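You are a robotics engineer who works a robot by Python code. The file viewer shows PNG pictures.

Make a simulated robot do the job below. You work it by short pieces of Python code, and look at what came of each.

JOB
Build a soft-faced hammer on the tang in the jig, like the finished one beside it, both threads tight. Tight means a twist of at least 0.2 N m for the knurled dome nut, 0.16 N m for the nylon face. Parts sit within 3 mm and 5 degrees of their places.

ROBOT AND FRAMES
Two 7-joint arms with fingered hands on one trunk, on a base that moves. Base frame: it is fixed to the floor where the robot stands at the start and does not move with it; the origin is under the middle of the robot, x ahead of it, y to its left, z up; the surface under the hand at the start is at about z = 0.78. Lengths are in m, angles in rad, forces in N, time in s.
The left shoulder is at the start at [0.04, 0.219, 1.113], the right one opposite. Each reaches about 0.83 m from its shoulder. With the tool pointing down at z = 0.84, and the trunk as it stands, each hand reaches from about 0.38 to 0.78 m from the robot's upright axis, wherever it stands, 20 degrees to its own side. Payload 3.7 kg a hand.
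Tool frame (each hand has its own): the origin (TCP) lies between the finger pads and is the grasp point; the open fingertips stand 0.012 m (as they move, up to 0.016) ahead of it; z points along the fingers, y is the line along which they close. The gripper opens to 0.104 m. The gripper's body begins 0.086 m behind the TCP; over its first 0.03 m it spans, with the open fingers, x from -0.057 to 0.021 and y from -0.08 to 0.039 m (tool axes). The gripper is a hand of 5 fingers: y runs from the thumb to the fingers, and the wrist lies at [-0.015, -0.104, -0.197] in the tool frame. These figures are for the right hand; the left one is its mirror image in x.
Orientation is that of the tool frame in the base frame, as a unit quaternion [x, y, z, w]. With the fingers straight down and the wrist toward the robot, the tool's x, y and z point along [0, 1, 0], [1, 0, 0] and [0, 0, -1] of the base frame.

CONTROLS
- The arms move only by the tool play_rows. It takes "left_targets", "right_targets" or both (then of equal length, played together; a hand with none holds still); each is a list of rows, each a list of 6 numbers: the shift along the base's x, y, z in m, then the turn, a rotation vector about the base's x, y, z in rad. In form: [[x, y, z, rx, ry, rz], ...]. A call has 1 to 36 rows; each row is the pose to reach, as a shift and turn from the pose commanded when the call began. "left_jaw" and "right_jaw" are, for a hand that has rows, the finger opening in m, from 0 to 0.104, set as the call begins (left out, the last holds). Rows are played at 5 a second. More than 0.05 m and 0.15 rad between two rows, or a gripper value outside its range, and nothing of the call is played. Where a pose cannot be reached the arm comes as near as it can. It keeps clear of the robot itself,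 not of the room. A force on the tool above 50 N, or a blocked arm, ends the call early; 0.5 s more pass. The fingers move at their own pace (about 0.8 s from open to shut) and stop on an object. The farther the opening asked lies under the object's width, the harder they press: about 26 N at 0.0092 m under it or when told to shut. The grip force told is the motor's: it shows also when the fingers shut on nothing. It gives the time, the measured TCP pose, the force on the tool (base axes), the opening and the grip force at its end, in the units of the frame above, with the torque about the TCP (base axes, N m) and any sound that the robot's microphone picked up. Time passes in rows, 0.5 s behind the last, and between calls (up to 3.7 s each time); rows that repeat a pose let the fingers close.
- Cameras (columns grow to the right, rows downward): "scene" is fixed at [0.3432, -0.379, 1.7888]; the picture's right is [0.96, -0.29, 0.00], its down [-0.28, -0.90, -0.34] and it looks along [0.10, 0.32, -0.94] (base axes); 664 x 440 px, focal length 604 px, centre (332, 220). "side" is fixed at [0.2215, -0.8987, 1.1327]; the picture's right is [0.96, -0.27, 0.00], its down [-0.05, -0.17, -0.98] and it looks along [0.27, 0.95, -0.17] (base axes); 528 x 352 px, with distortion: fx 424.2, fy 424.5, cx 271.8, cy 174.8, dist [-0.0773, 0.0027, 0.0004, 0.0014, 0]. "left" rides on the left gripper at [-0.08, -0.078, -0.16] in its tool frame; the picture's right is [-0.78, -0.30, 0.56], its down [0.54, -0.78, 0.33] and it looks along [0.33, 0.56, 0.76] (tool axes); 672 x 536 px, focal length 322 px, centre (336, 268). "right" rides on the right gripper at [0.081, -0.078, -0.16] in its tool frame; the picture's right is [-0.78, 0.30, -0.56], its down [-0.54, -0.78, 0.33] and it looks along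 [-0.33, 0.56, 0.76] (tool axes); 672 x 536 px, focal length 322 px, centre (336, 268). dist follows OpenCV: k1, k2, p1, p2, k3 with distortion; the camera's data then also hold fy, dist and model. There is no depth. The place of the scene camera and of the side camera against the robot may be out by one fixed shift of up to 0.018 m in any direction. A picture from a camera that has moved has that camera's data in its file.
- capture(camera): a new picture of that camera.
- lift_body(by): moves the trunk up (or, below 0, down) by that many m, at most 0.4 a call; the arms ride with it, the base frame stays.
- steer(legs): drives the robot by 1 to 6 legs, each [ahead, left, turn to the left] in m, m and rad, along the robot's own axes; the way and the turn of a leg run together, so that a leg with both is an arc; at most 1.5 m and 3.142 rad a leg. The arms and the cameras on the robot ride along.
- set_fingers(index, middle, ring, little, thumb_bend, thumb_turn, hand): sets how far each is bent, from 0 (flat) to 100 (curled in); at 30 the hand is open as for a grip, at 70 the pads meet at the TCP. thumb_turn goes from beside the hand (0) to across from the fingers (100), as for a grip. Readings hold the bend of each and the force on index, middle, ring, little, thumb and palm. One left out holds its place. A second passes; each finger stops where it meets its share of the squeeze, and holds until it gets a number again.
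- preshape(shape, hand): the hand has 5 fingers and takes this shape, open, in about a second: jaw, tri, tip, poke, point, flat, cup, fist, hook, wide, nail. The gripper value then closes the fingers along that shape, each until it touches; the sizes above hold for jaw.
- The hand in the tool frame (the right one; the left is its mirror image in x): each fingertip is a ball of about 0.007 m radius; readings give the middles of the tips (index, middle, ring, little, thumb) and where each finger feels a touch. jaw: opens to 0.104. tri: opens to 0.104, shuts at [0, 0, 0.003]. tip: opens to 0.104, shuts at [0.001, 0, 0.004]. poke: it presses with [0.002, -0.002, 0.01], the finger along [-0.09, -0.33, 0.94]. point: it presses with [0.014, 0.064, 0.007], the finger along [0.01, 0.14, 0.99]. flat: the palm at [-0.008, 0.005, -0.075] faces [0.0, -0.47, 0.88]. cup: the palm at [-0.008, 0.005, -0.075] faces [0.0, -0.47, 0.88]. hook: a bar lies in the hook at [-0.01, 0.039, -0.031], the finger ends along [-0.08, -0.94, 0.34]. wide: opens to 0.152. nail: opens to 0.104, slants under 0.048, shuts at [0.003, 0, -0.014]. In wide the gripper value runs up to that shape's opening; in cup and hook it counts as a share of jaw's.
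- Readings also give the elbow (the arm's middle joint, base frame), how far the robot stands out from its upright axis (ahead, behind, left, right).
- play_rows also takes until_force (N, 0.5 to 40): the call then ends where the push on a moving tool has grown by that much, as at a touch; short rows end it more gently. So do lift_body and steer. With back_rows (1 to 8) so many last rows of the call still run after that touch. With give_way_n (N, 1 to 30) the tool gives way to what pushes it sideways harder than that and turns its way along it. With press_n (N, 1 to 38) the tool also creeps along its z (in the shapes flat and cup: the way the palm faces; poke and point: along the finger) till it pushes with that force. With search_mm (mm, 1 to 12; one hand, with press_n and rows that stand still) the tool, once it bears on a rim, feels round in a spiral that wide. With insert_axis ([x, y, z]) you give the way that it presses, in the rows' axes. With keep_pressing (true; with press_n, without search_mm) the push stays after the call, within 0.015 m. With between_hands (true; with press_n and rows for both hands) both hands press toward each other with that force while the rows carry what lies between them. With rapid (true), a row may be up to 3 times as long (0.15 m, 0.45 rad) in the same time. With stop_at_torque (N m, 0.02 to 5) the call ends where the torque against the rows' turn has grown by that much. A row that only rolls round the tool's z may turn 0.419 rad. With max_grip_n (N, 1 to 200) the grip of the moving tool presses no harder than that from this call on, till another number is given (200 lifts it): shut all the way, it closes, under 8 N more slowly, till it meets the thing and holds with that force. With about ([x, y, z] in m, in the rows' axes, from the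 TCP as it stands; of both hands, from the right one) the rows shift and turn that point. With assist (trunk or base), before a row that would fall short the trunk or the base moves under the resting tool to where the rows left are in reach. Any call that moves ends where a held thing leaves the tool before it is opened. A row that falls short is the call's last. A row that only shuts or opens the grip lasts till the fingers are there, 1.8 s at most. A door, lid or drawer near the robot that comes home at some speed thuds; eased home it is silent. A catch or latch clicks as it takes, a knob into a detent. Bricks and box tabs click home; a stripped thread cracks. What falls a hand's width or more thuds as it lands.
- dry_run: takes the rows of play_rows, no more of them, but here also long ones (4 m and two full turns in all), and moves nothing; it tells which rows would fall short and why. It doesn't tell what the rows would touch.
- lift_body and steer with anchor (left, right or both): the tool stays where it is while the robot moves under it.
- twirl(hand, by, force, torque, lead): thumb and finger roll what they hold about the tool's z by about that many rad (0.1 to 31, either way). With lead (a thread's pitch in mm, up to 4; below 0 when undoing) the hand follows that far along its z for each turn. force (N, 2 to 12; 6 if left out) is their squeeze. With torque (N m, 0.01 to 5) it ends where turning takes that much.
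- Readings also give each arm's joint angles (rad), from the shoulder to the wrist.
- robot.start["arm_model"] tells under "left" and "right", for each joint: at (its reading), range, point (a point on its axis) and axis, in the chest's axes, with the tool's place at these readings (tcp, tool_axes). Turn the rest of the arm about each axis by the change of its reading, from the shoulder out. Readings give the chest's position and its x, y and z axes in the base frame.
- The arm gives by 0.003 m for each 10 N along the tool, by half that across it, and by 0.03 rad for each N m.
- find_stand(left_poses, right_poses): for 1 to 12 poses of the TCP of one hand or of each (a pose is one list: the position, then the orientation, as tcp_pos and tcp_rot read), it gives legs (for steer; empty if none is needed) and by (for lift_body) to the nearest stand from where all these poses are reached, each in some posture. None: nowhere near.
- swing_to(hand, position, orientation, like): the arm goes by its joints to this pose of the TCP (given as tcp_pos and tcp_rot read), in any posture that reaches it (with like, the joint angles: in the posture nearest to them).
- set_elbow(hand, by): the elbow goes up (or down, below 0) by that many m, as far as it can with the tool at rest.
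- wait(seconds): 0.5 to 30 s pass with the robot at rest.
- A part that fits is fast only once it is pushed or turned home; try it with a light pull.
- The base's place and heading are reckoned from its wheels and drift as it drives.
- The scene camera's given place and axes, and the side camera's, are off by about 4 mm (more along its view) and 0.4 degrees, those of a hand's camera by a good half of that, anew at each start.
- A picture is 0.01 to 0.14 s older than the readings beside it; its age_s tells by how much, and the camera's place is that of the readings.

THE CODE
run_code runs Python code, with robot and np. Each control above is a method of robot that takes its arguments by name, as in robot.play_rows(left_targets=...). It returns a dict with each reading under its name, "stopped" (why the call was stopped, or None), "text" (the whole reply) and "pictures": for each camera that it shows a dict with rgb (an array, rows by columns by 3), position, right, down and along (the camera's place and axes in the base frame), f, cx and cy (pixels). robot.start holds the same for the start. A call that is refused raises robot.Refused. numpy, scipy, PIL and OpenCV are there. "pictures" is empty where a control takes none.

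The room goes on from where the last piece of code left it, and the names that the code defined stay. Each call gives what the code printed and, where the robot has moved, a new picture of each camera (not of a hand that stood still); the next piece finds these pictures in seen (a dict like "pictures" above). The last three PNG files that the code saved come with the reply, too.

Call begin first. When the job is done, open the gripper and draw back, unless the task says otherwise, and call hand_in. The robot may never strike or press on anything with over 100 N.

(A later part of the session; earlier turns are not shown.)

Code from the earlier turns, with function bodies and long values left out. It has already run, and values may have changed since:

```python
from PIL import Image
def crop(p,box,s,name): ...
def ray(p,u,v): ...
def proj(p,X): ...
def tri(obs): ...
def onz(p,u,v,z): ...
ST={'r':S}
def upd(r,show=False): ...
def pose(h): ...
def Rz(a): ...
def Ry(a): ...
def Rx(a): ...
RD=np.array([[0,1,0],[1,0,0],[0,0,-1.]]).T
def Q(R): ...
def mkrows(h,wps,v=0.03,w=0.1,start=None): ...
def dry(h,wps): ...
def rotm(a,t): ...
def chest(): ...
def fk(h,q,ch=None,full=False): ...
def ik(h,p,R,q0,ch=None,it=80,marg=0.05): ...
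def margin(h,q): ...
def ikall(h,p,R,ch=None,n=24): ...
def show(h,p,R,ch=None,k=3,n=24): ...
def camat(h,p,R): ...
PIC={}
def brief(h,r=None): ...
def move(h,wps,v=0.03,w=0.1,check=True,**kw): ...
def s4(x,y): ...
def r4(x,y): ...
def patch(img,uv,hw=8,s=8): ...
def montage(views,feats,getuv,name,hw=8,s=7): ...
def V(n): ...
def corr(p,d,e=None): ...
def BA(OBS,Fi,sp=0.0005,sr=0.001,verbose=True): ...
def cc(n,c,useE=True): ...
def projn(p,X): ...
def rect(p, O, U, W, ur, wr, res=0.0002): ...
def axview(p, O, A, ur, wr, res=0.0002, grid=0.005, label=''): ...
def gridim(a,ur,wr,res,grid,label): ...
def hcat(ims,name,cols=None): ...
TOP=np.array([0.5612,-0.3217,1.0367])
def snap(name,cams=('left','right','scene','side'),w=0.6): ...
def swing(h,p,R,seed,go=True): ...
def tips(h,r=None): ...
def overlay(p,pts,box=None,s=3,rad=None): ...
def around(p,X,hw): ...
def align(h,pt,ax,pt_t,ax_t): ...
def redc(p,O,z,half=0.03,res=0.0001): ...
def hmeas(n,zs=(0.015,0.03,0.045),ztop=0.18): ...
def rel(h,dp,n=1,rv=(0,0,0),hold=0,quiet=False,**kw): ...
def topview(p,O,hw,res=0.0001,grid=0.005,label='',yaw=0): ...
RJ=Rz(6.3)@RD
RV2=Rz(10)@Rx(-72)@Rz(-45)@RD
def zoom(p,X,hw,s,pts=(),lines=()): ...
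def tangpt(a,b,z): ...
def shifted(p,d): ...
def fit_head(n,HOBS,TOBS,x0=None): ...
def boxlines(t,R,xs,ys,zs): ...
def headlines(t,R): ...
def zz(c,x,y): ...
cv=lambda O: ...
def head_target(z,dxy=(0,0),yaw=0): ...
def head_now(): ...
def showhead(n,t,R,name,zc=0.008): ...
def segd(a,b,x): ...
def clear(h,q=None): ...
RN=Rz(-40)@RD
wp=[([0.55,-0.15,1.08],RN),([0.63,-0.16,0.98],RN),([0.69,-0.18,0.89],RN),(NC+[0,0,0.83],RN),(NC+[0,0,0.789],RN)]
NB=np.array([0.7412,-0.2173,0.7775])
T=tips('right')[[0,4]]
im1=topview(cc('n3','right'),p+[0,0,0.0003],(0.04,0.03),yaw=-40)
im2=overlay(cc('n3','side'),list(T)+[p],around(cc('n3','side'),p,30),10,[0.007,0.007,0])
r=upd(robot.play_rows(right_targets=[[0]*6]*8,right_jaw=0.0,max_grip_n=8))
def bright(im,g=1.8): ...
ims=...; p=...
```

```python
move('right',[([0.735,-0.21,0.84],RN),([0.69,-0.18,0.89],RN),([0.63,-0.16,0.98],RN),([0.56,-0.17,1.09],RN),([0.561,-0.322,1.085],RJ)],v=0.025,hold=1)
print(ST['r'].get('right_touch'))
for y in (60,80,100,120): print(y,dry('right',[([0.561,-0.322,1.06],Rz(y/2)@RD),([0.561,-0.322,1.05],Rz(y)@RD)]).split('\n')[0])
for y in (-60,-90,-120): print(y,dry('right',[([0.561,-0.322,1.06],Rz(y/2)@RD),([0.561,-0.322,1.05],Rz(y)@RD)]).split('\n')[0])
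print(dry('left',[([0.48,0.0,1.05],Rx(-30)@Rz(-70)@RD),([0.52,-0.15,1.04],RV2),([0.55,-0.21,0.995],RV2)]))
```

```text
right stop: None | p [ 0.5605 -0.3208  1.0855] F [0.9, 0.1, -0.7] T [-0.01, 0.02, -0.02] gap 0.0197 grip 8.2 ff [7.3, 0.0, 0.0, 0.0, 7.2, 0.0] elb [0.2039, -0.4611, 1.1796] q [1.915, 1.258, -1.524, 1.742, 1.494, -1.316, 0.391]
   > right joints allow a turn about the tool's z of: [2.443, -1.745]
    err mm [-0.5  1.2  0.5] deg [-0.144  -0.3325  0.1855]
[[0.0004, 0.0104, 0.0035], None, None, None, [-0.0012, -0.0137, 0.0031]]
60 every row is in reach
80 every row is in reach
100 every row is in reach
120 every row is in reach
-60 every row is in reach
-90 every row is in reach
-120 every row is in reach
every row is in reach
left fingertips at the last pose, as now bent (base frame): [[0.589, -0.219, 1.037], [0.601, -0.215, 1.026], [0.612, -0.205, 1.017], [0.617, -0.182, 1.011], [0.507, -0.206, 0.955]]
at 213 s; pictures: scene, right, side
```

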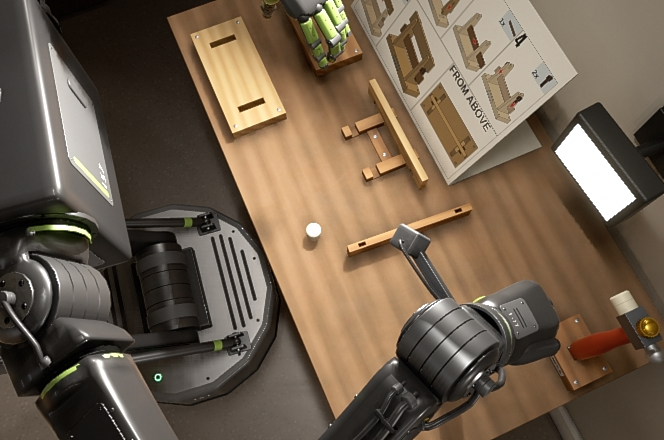

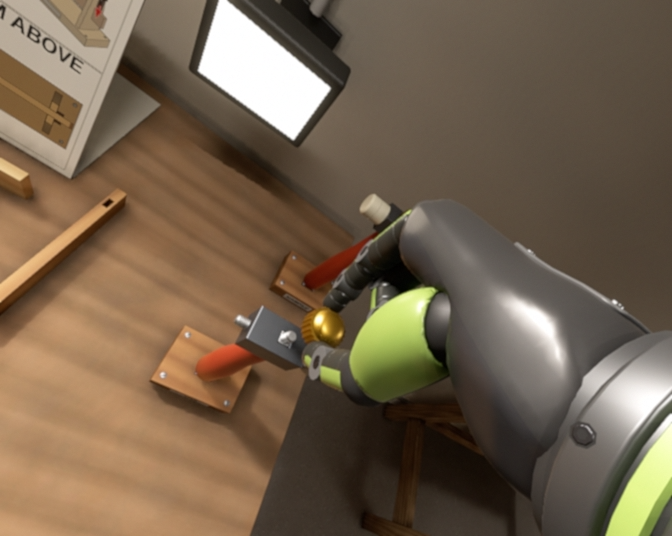

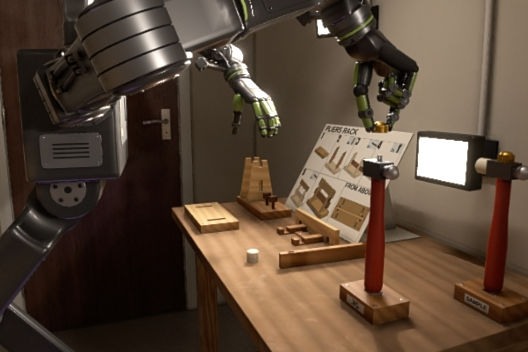

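```python
move('left',[([0.48,0.0,1.05],Rx(-30)@Rz(-70)@RD),([0.50,-0.12,1.03],RV2)])
move('left',[([0.53,-0.20,0.995],RV2)])
move('right',[([0.561,-0.322,1.062],RJ)],v=0.006)
d=snap('n6')
def nutviews(n,name,wr=(-0.016,0.036),cams=('left','side','right'),g=1.3):
    hcat([bright(axview(cc(n,c),TOP,[0,0,1],(-0.025,0.025),wr,0.0001,label=n+c),g) for c in cams],name)
nutviews('n6','a.png')
```

```text
left stop: None | p [ 0.5016 -0.12    1.0305] F [0.0, -0.4, 0.0] T [0.01, 0.02, 0.0] gap 0.1038 grip 0.0 ff [0.1, 0.1, 0.0, 0.0, 0.0, 0.0] elb [0.378, 0.372, 1.0306] q [1.216, 0.394, -1.607, 1.95, -0.688, -0.654, 2.597]
   > left joints allow a turn about the tool's z of: [0.349, -2.443]
    err mm [1.6 0.  0.5] deg [-0.1159 -0.0798  0.3282]
left stop: None | p [ 0.5278 -0.1989  0.9961] F [-0.2, 0.5, 0.0] T [0.01, -0.01, -0.02] gap 0.1038 grip 0.2 ff [0.1, 0.0, 0.1, 0.0, 0.0, 0.0] elb [0.3787, 0.2936, 0.9909] q [1.094, 0.133, -1.536, 1.602, -0.819, -0.539, 2.627]
   > left joints allow a turn about the tool's z of: [0.175, -2.618]
    err mm [-2.2  1.1  1.1] deg [ 0.0093  0.0812 -0.3442]
right stop: None | p [ 0.5601 -0.3238  1.0593] F [0.3, 0.1, -1.0] T [0.0, 0.03, 0.0] gap 0.0197 grip 7.7 ff [7.3, 0.1, 0.0, 0.1, 7.3, 0.0] elb [0.2005, -0.4646, 1.1752] q [1.915, 1.281, -1.588, 1.77, 1.482, -1.253, 0.401]
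   > right joints allow a turn about the tool's z of: [2.618, -1.92]
    err mm [-0.9 -1.8 -2.7] deg [ 0.0178 -0.3236  0.0237]
at 219 s; pictures: scene, right, left, side, a.png
```

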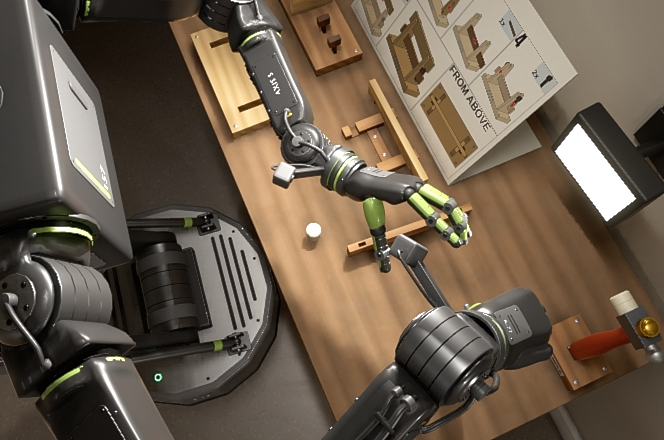

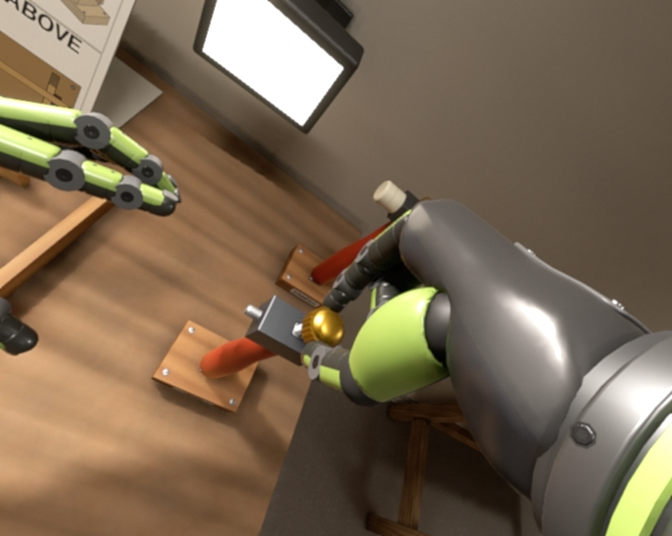

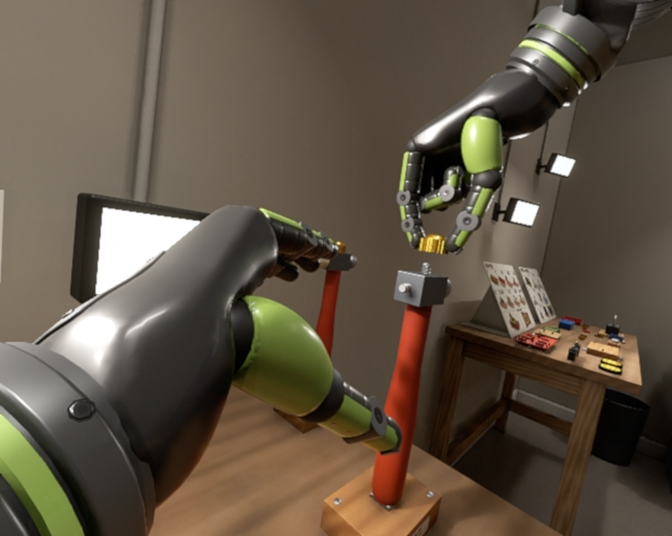

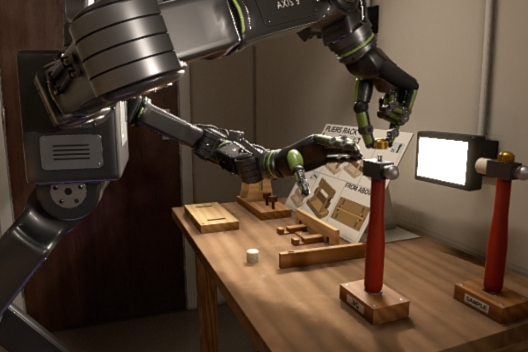

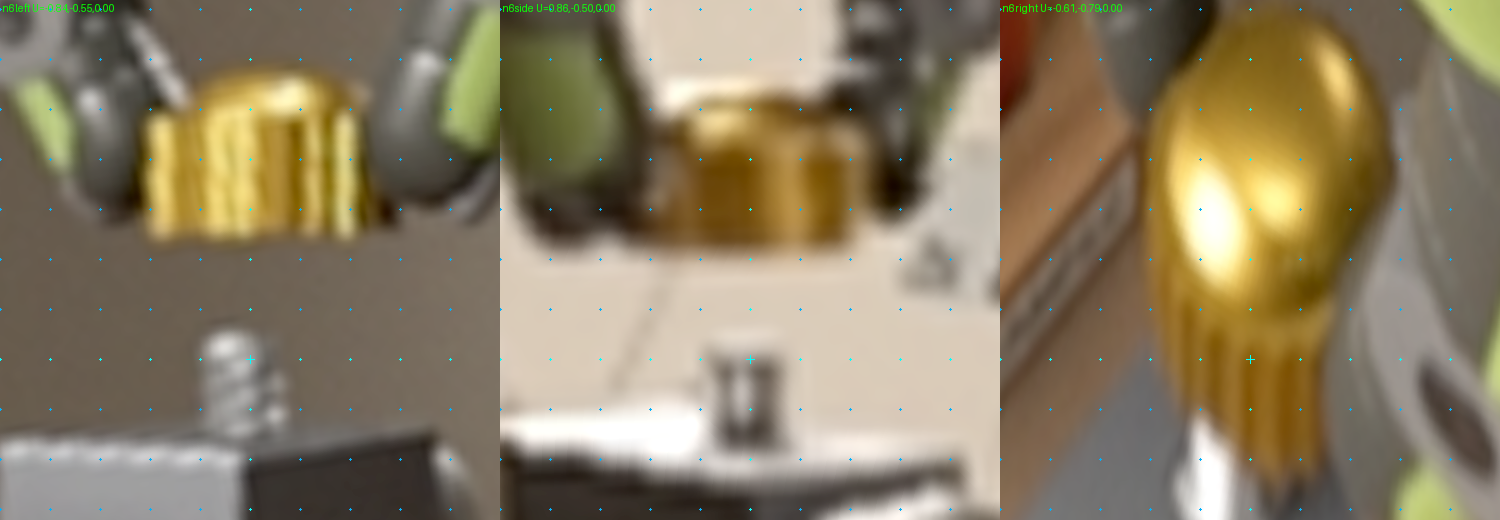

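```python
rel('right',[0.001,0.0027,-0.007],4,hold=1)
d=snap('n7'); nutviews('n7','a.png',wr=(-0.016,0.03))
```

```text
right stop: None | p [ 0.5611 -0.3187  1.0544] F [0.6, -0.1, -0.1] T [0.0, -0.04, 0.01] gap 0.0197 grip 8.0 ff [7.4, 0.0, 0.0, 0.1, 7.3, 0.0] elb [0.2034, -0.4651, 1.1752] q [1.902, 1.278, -1.592, 1.778, 1.47, -1.239, 0.415]
   > right joints allow a turn about the tool's z of: [2.618, -1.92]
at 221 s; pictures: scene, right, side, a.png
```

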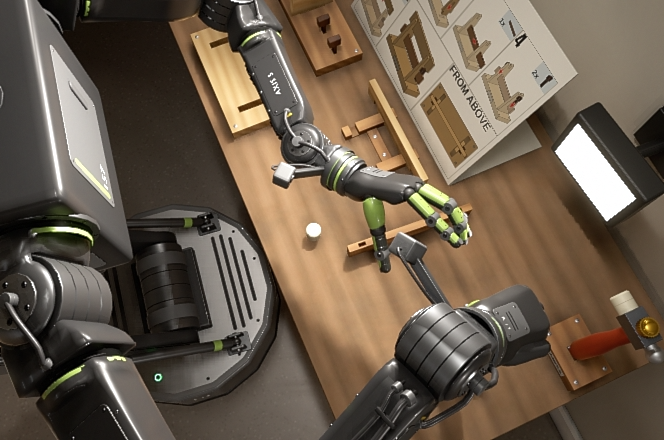

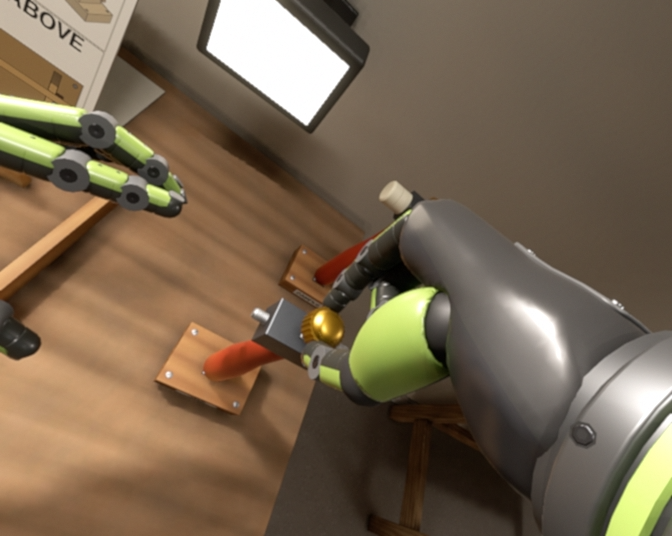

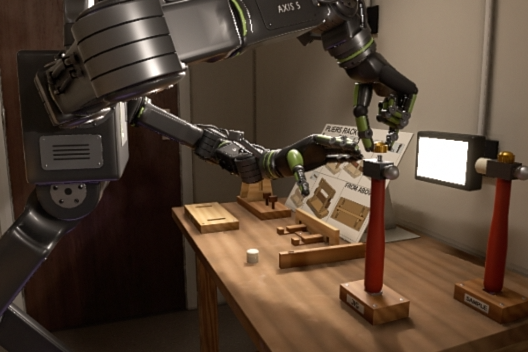

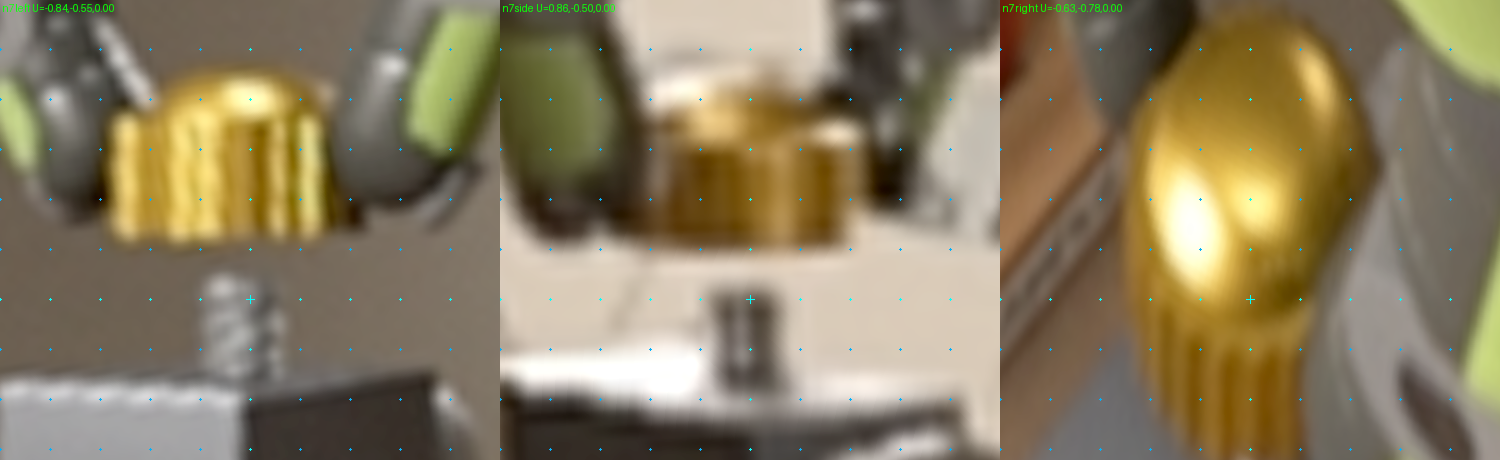

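```python
rel('right',[-0.0003,-0.0012,-0.0015],2,hold=1)
d=snap('n8'); nutviews('n8','a.png',wr=(-0.016,0.03))
```

```text
right stop: None | p [ 0.5602 -0.3208  1.051 ] F [0.9, -1.3, 0.2] T [-0.04, 0.03, -0.02] gap 0.0197 grip 7.9 ff [7.4, 0.0, 0.0, 0.0, 7.3, 0.0] elb [0.2016, -0.4672, 1.1714] q [1.895, 1.285, -1.593, 1.782, 1.468, -1.232, 0.414]
   > right joints allow a turn about the tool's z of: [2.618, -1.92]
at 222 s; pictures: scene, right, side, a.png
```

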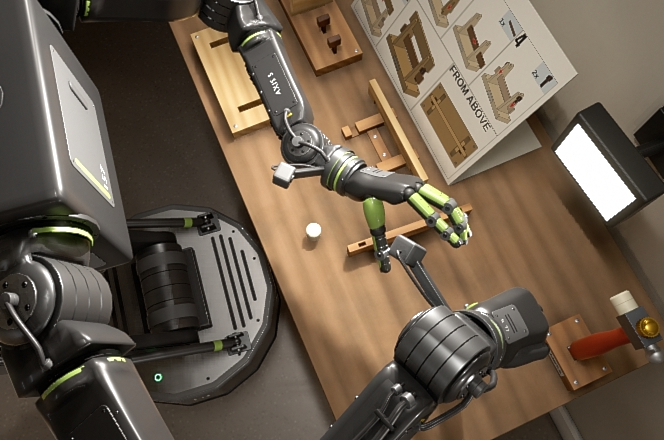

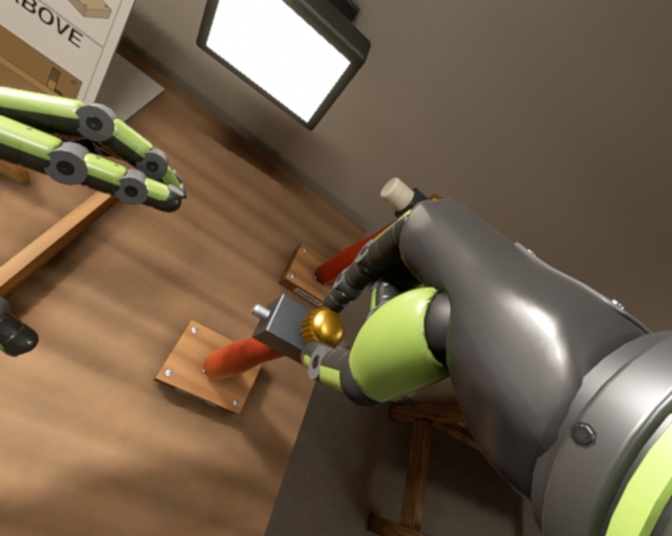

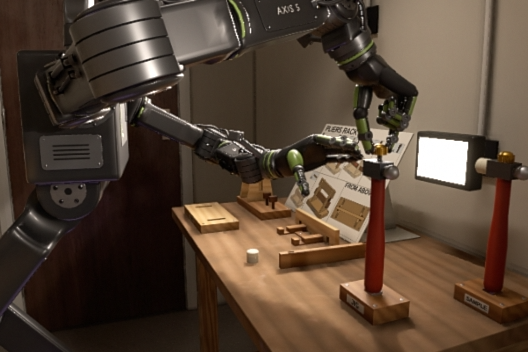

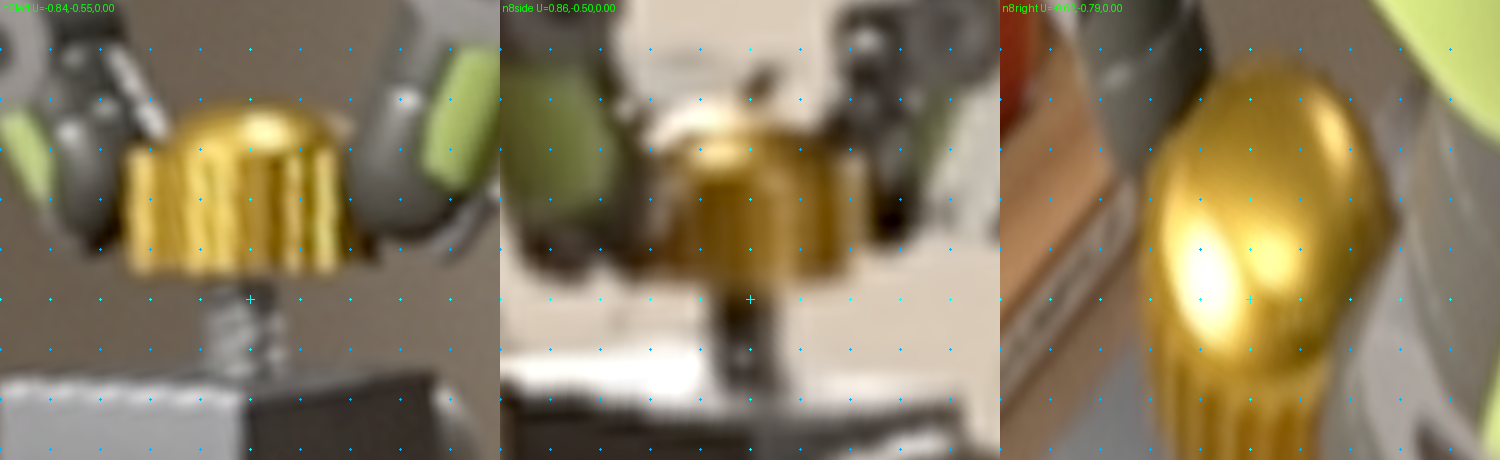

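```python
rel('right',[0,0,-0.008],16,until_force=2)
d=snap('n9'); print(ST['r']['right_mean force']); nutviews('n9','a.png',wr=(-0.016,0.03))
```

```text
right stop: stopped in row 10 (right hand): the force on the tool changed by as much as was asked; the commanded pose now lies on the row's line, as far along as the tool got | p [ 0.5616 -0.3216  1.0489] F [0.6, -0.2, -0.1] T [0.0, -0.02, 0.02] gap 0.0187 grip 8.3 ff [6.9, 0.0, 0.1, 0.0, 6.7, 0.0] elb [0.2007, -0.4678, 1.1706] q [1.89, 1.286, -1.593, 1.782, 1.466, -1.227, 0.412]
   > right joints allow a turn about the tool's z of: [2.793, -1.92]
   > stopped in row 10 (right hand): the force on the tool changed by as much as was asked; the commanded pose now lies on the row's line, as far along as the tool got
[0.02, -0.03, -0.6]
at 225 s; pictures: scene, side, a.png
```

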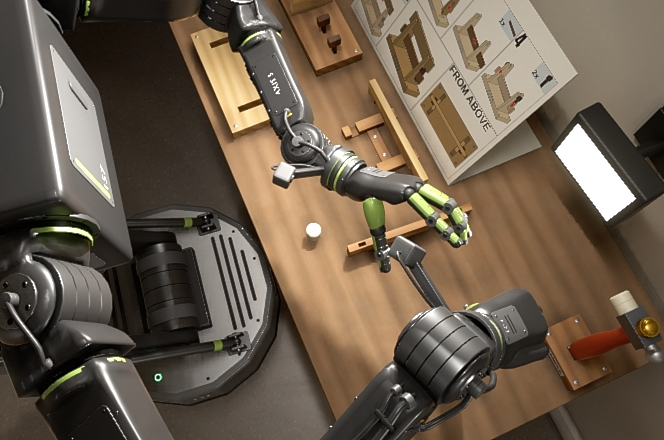

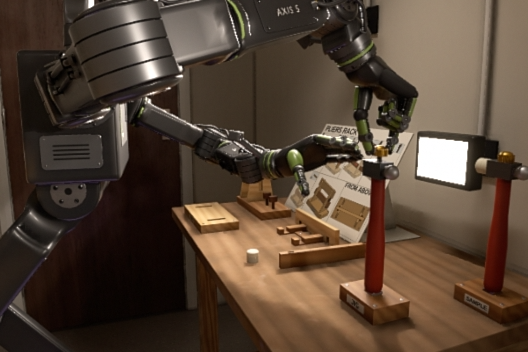

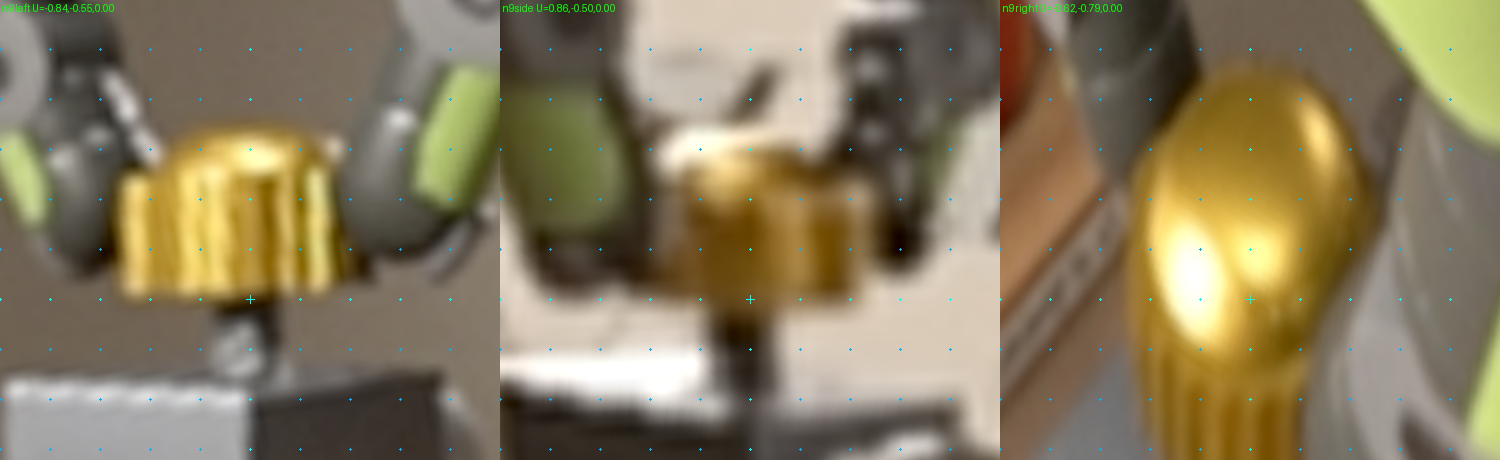

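```python
rel('right',[-0.0007,0,0],1)
r=rel('right',[0,0,0],8,press_n=2.5); print(r.get('right_mean force'))
d=snap('n10'); print(ST['r']['right_mean force']); nutviews('n10','a.png',wr=(-0.016,0.03))
```

```text
right stop: None | p [ 0.5597 -0.3229  1.0488] F [-0.1, 0.6, 0.0] T [-0.02, 0.0, -0.01] gap 0.0187 grip 8.4 ff [6.9, 0.1, 0.0, 0.0, 6.6, 0.0] elb [0.1967, -0.4673, 1.1703] q [1.892, 1.29, -1.592, 1.785, 1.466, -1.23, 0.412]
   > right joints allow a turn about the tool's z of: [2.793, -1.92]
right stop: None | p [ 0.561  -0.3229  1.0443] F [0.9, 1.1, 3.1] T [-0.01, -0.05, 0.04] gap 0.0186 grip 7.5 ff [7.5, 0.1, 0.1, 0.1, 6.9, 0.0] elb [0.1967, -0.4686, 1.1693] q [1.88, 1.295, -1.593, 1.791, 1.459, -1.216, 0.414]
   > right joints allow a turn about the tool's z of: [2.793, -1.92]
[0.17, 0.36, 0.52]
[0.31, -0.01, 3.02]
at 228 s; pictures: scene, right, side, a.png
```

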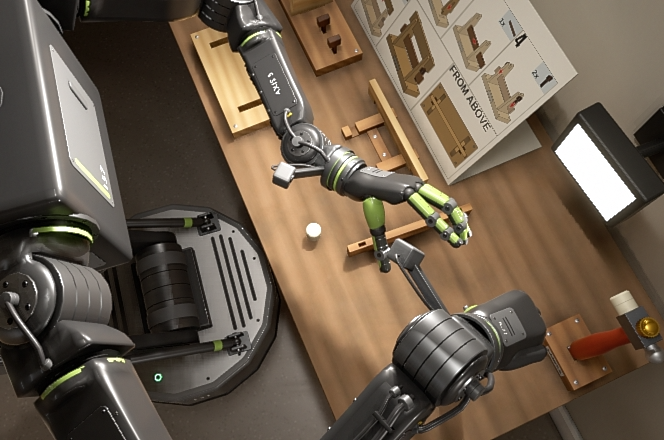

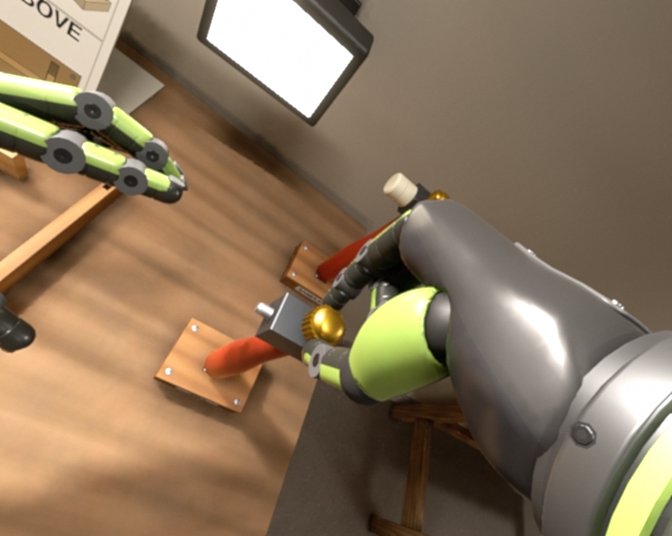

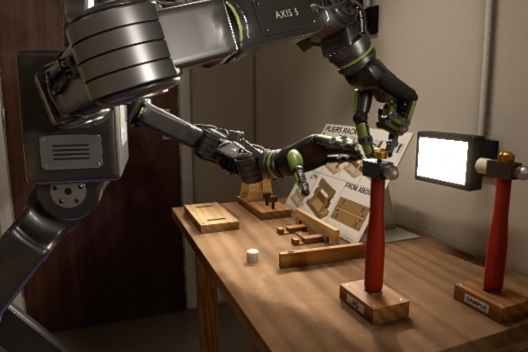

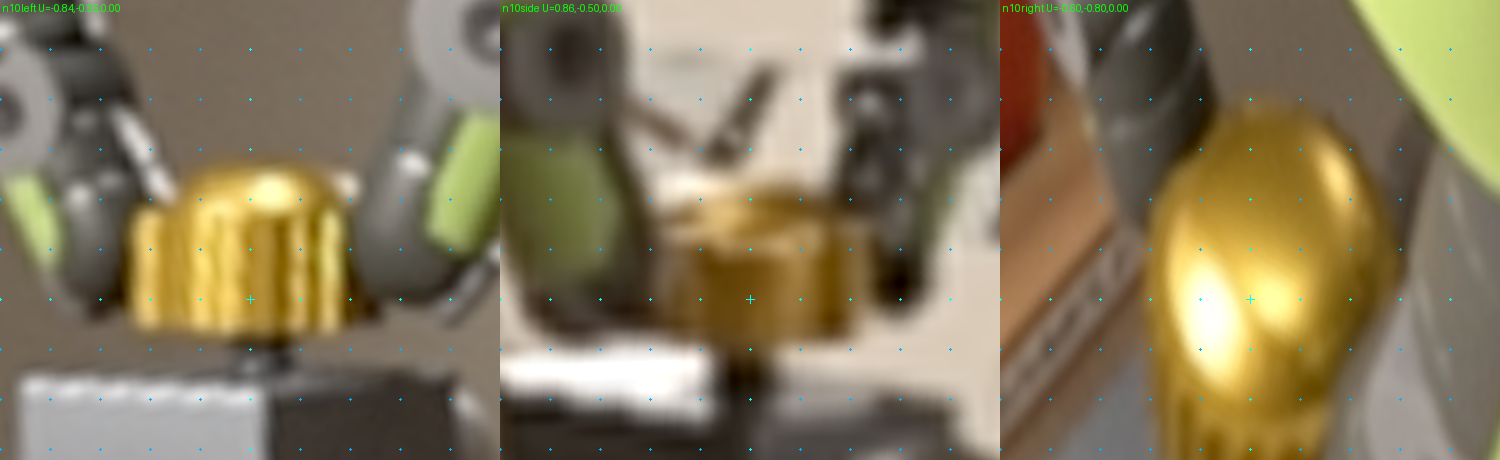

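```python
rel('right',[0.0008,0.001,0],1)
r=upd(robot.twirl(hand='right',by=6.28,force=6,torque=0.15,lead=1.25)); brief('right')
d=snap('n11'); print(ST['r']['right_mean force']); nutviews('n11','a.png',wr=(-0.016,0.03))
```

```text
right stop: None | p [ 0.5617 -0.3211  1.0442] F [0.5, -0.6, 2.6] T [0.02, -0.05, 0.0] gap 0.0186 grip 8.0 ff [7.4, 0.0, 0.0, 0.1, 7.0, 0.0] elb [0.1994, -0.4658, 1.1675] q [1.88, 1.29, -1.593, 1.789, 1.457, -1.215, 0.417]
   > right joints allow a turn about the tool's z of: [2.793, -1.92]
right stop: None | p [ 0.5604 -0.3216  1.0441] F [-0.1, -0.5, -0.1] T [-0.01, 0.02, -0.02] gap 0.0261 grip 0.0 ff [0.0, 0.0, 0.1, 0.1, 0.0, 0.1] elb [0.2, -0.4666, 1.1701] q [1.876, 1.292, -1.595, 1.794, 1.456, -1.213, 0.419]
   > fingers rolled: 6.301
   > strokes: 9
[-0.41, 0.22, -0.28]
at 248 s; pictures: scene, right, side, a.png
```

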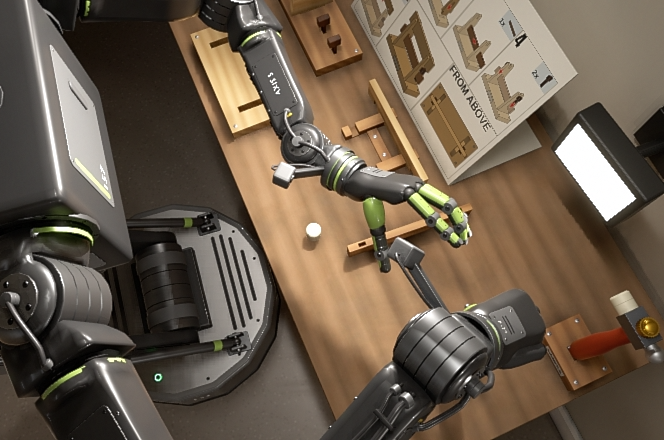

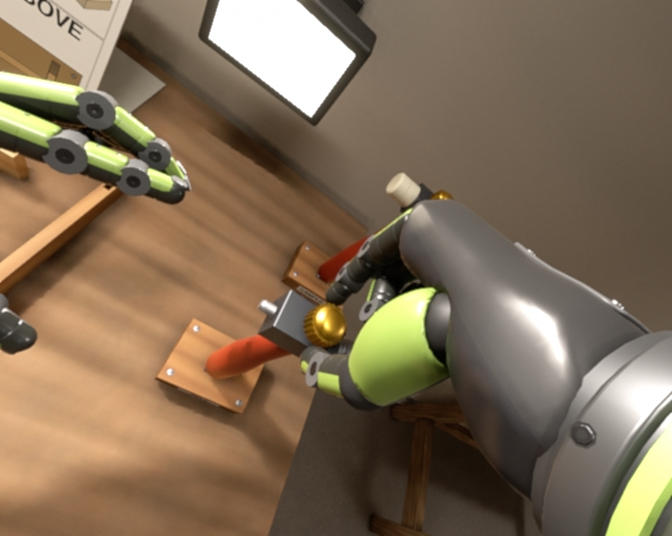

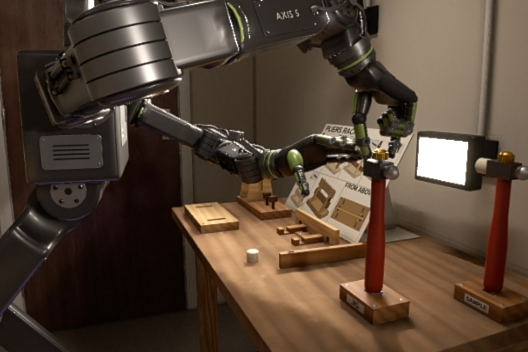

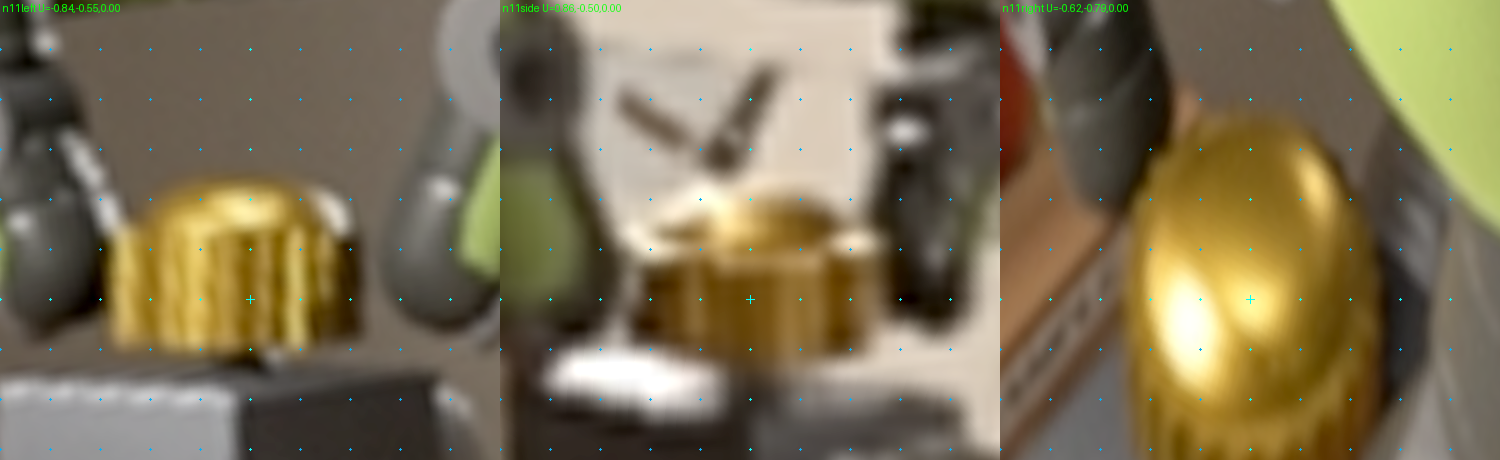

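```python
r=upd(robot.twirl(hand='right',by=18,force=6,torque=0.1,lead=1.25)); brief('right')
d=snap('n12'); print(ST['r']['right_mean force']); nutviews('n12','a.png',wr=(-0.016,0.03))
```

```text
right stop: None | p [ 0.5602 -0.3206  1.0395] F [0.1, -0.5, 0.1] T [-0.01, 0.01, 0.0] gap 0.0287 grip 0.0 ff [0.1, 0.0, 0.1, 0.0, 0.1, 0.0] elb [0.1966, -0.4688, 1.1676] q [1.869, 1.295, -1.597, 1.796, 1.452, -1.208, 0.421]
   > fingers rolled: 18.012
   > strokes: 26
[0.08, -0.27, -0.23]
at 302 s; pictures: scene, side, a.png
```

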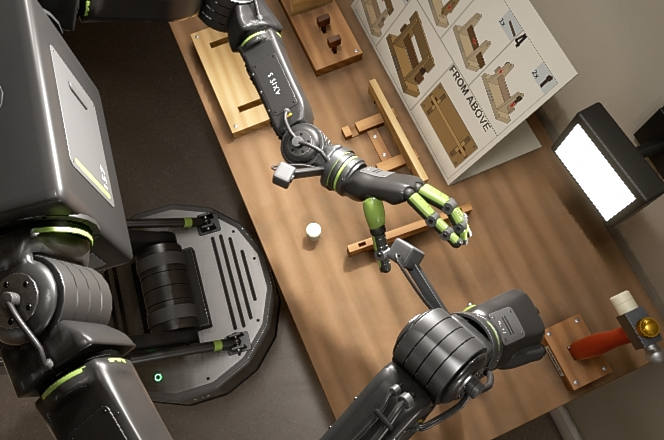

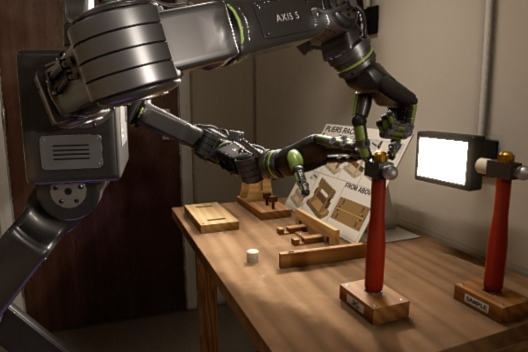

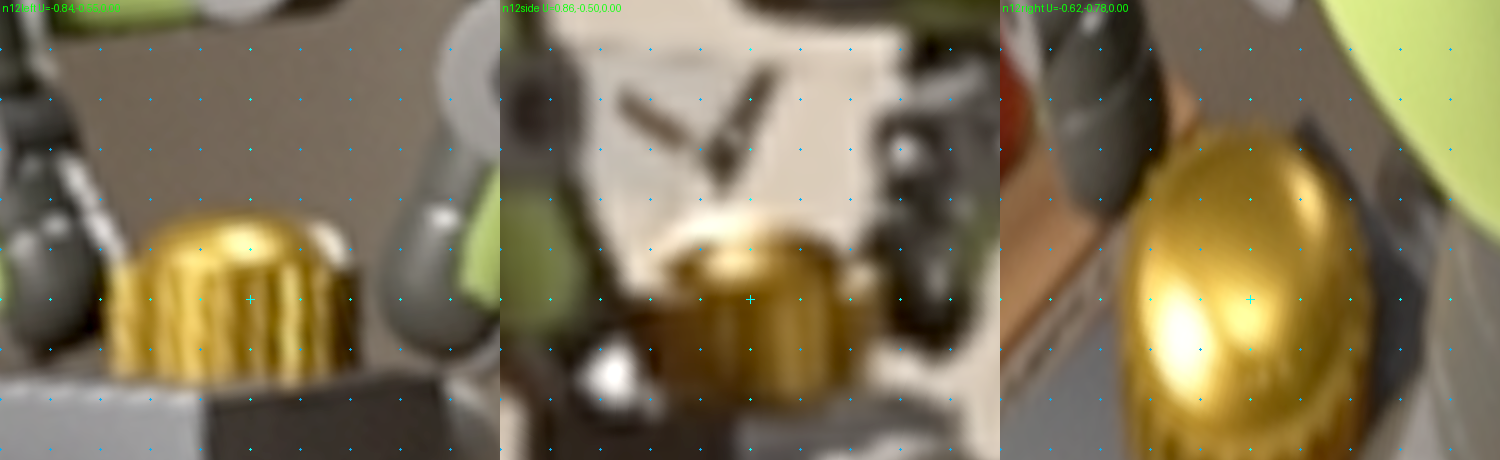

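```python
ims=[bright(topview(cc(n,'right'),TOP+[0,0,-0.0105],(0.045,0.03),0.00015,yaw=6.3,label=n),1.3) for n in ('k9','n6','n12')]
JB=np.array([0.5613,-0.3216,0.811])
ims+=[bright(topview(cc(n,'left'),JB,(0.045,0.03),0.00015,yaw=6.3,label=n),1.3) for n in ('k9','n6','n12')]
ims+=[bright(axview(cc(n,'left'),TOP,[0,0,1],(-0.045,0.045),(-0.05,0.01),0.00015,label=n),1.3) for n in ('k9','n6','n12')]
hcat(ims,'a.png',3)
Image.fromarray(PIC['n12']['right']['rgb']).crop((140,250,380,430)).resize((1200,900),Image.BICUBIC).save('b.png')
```

```text
at 302 s; pictures: a.png, b.png
```

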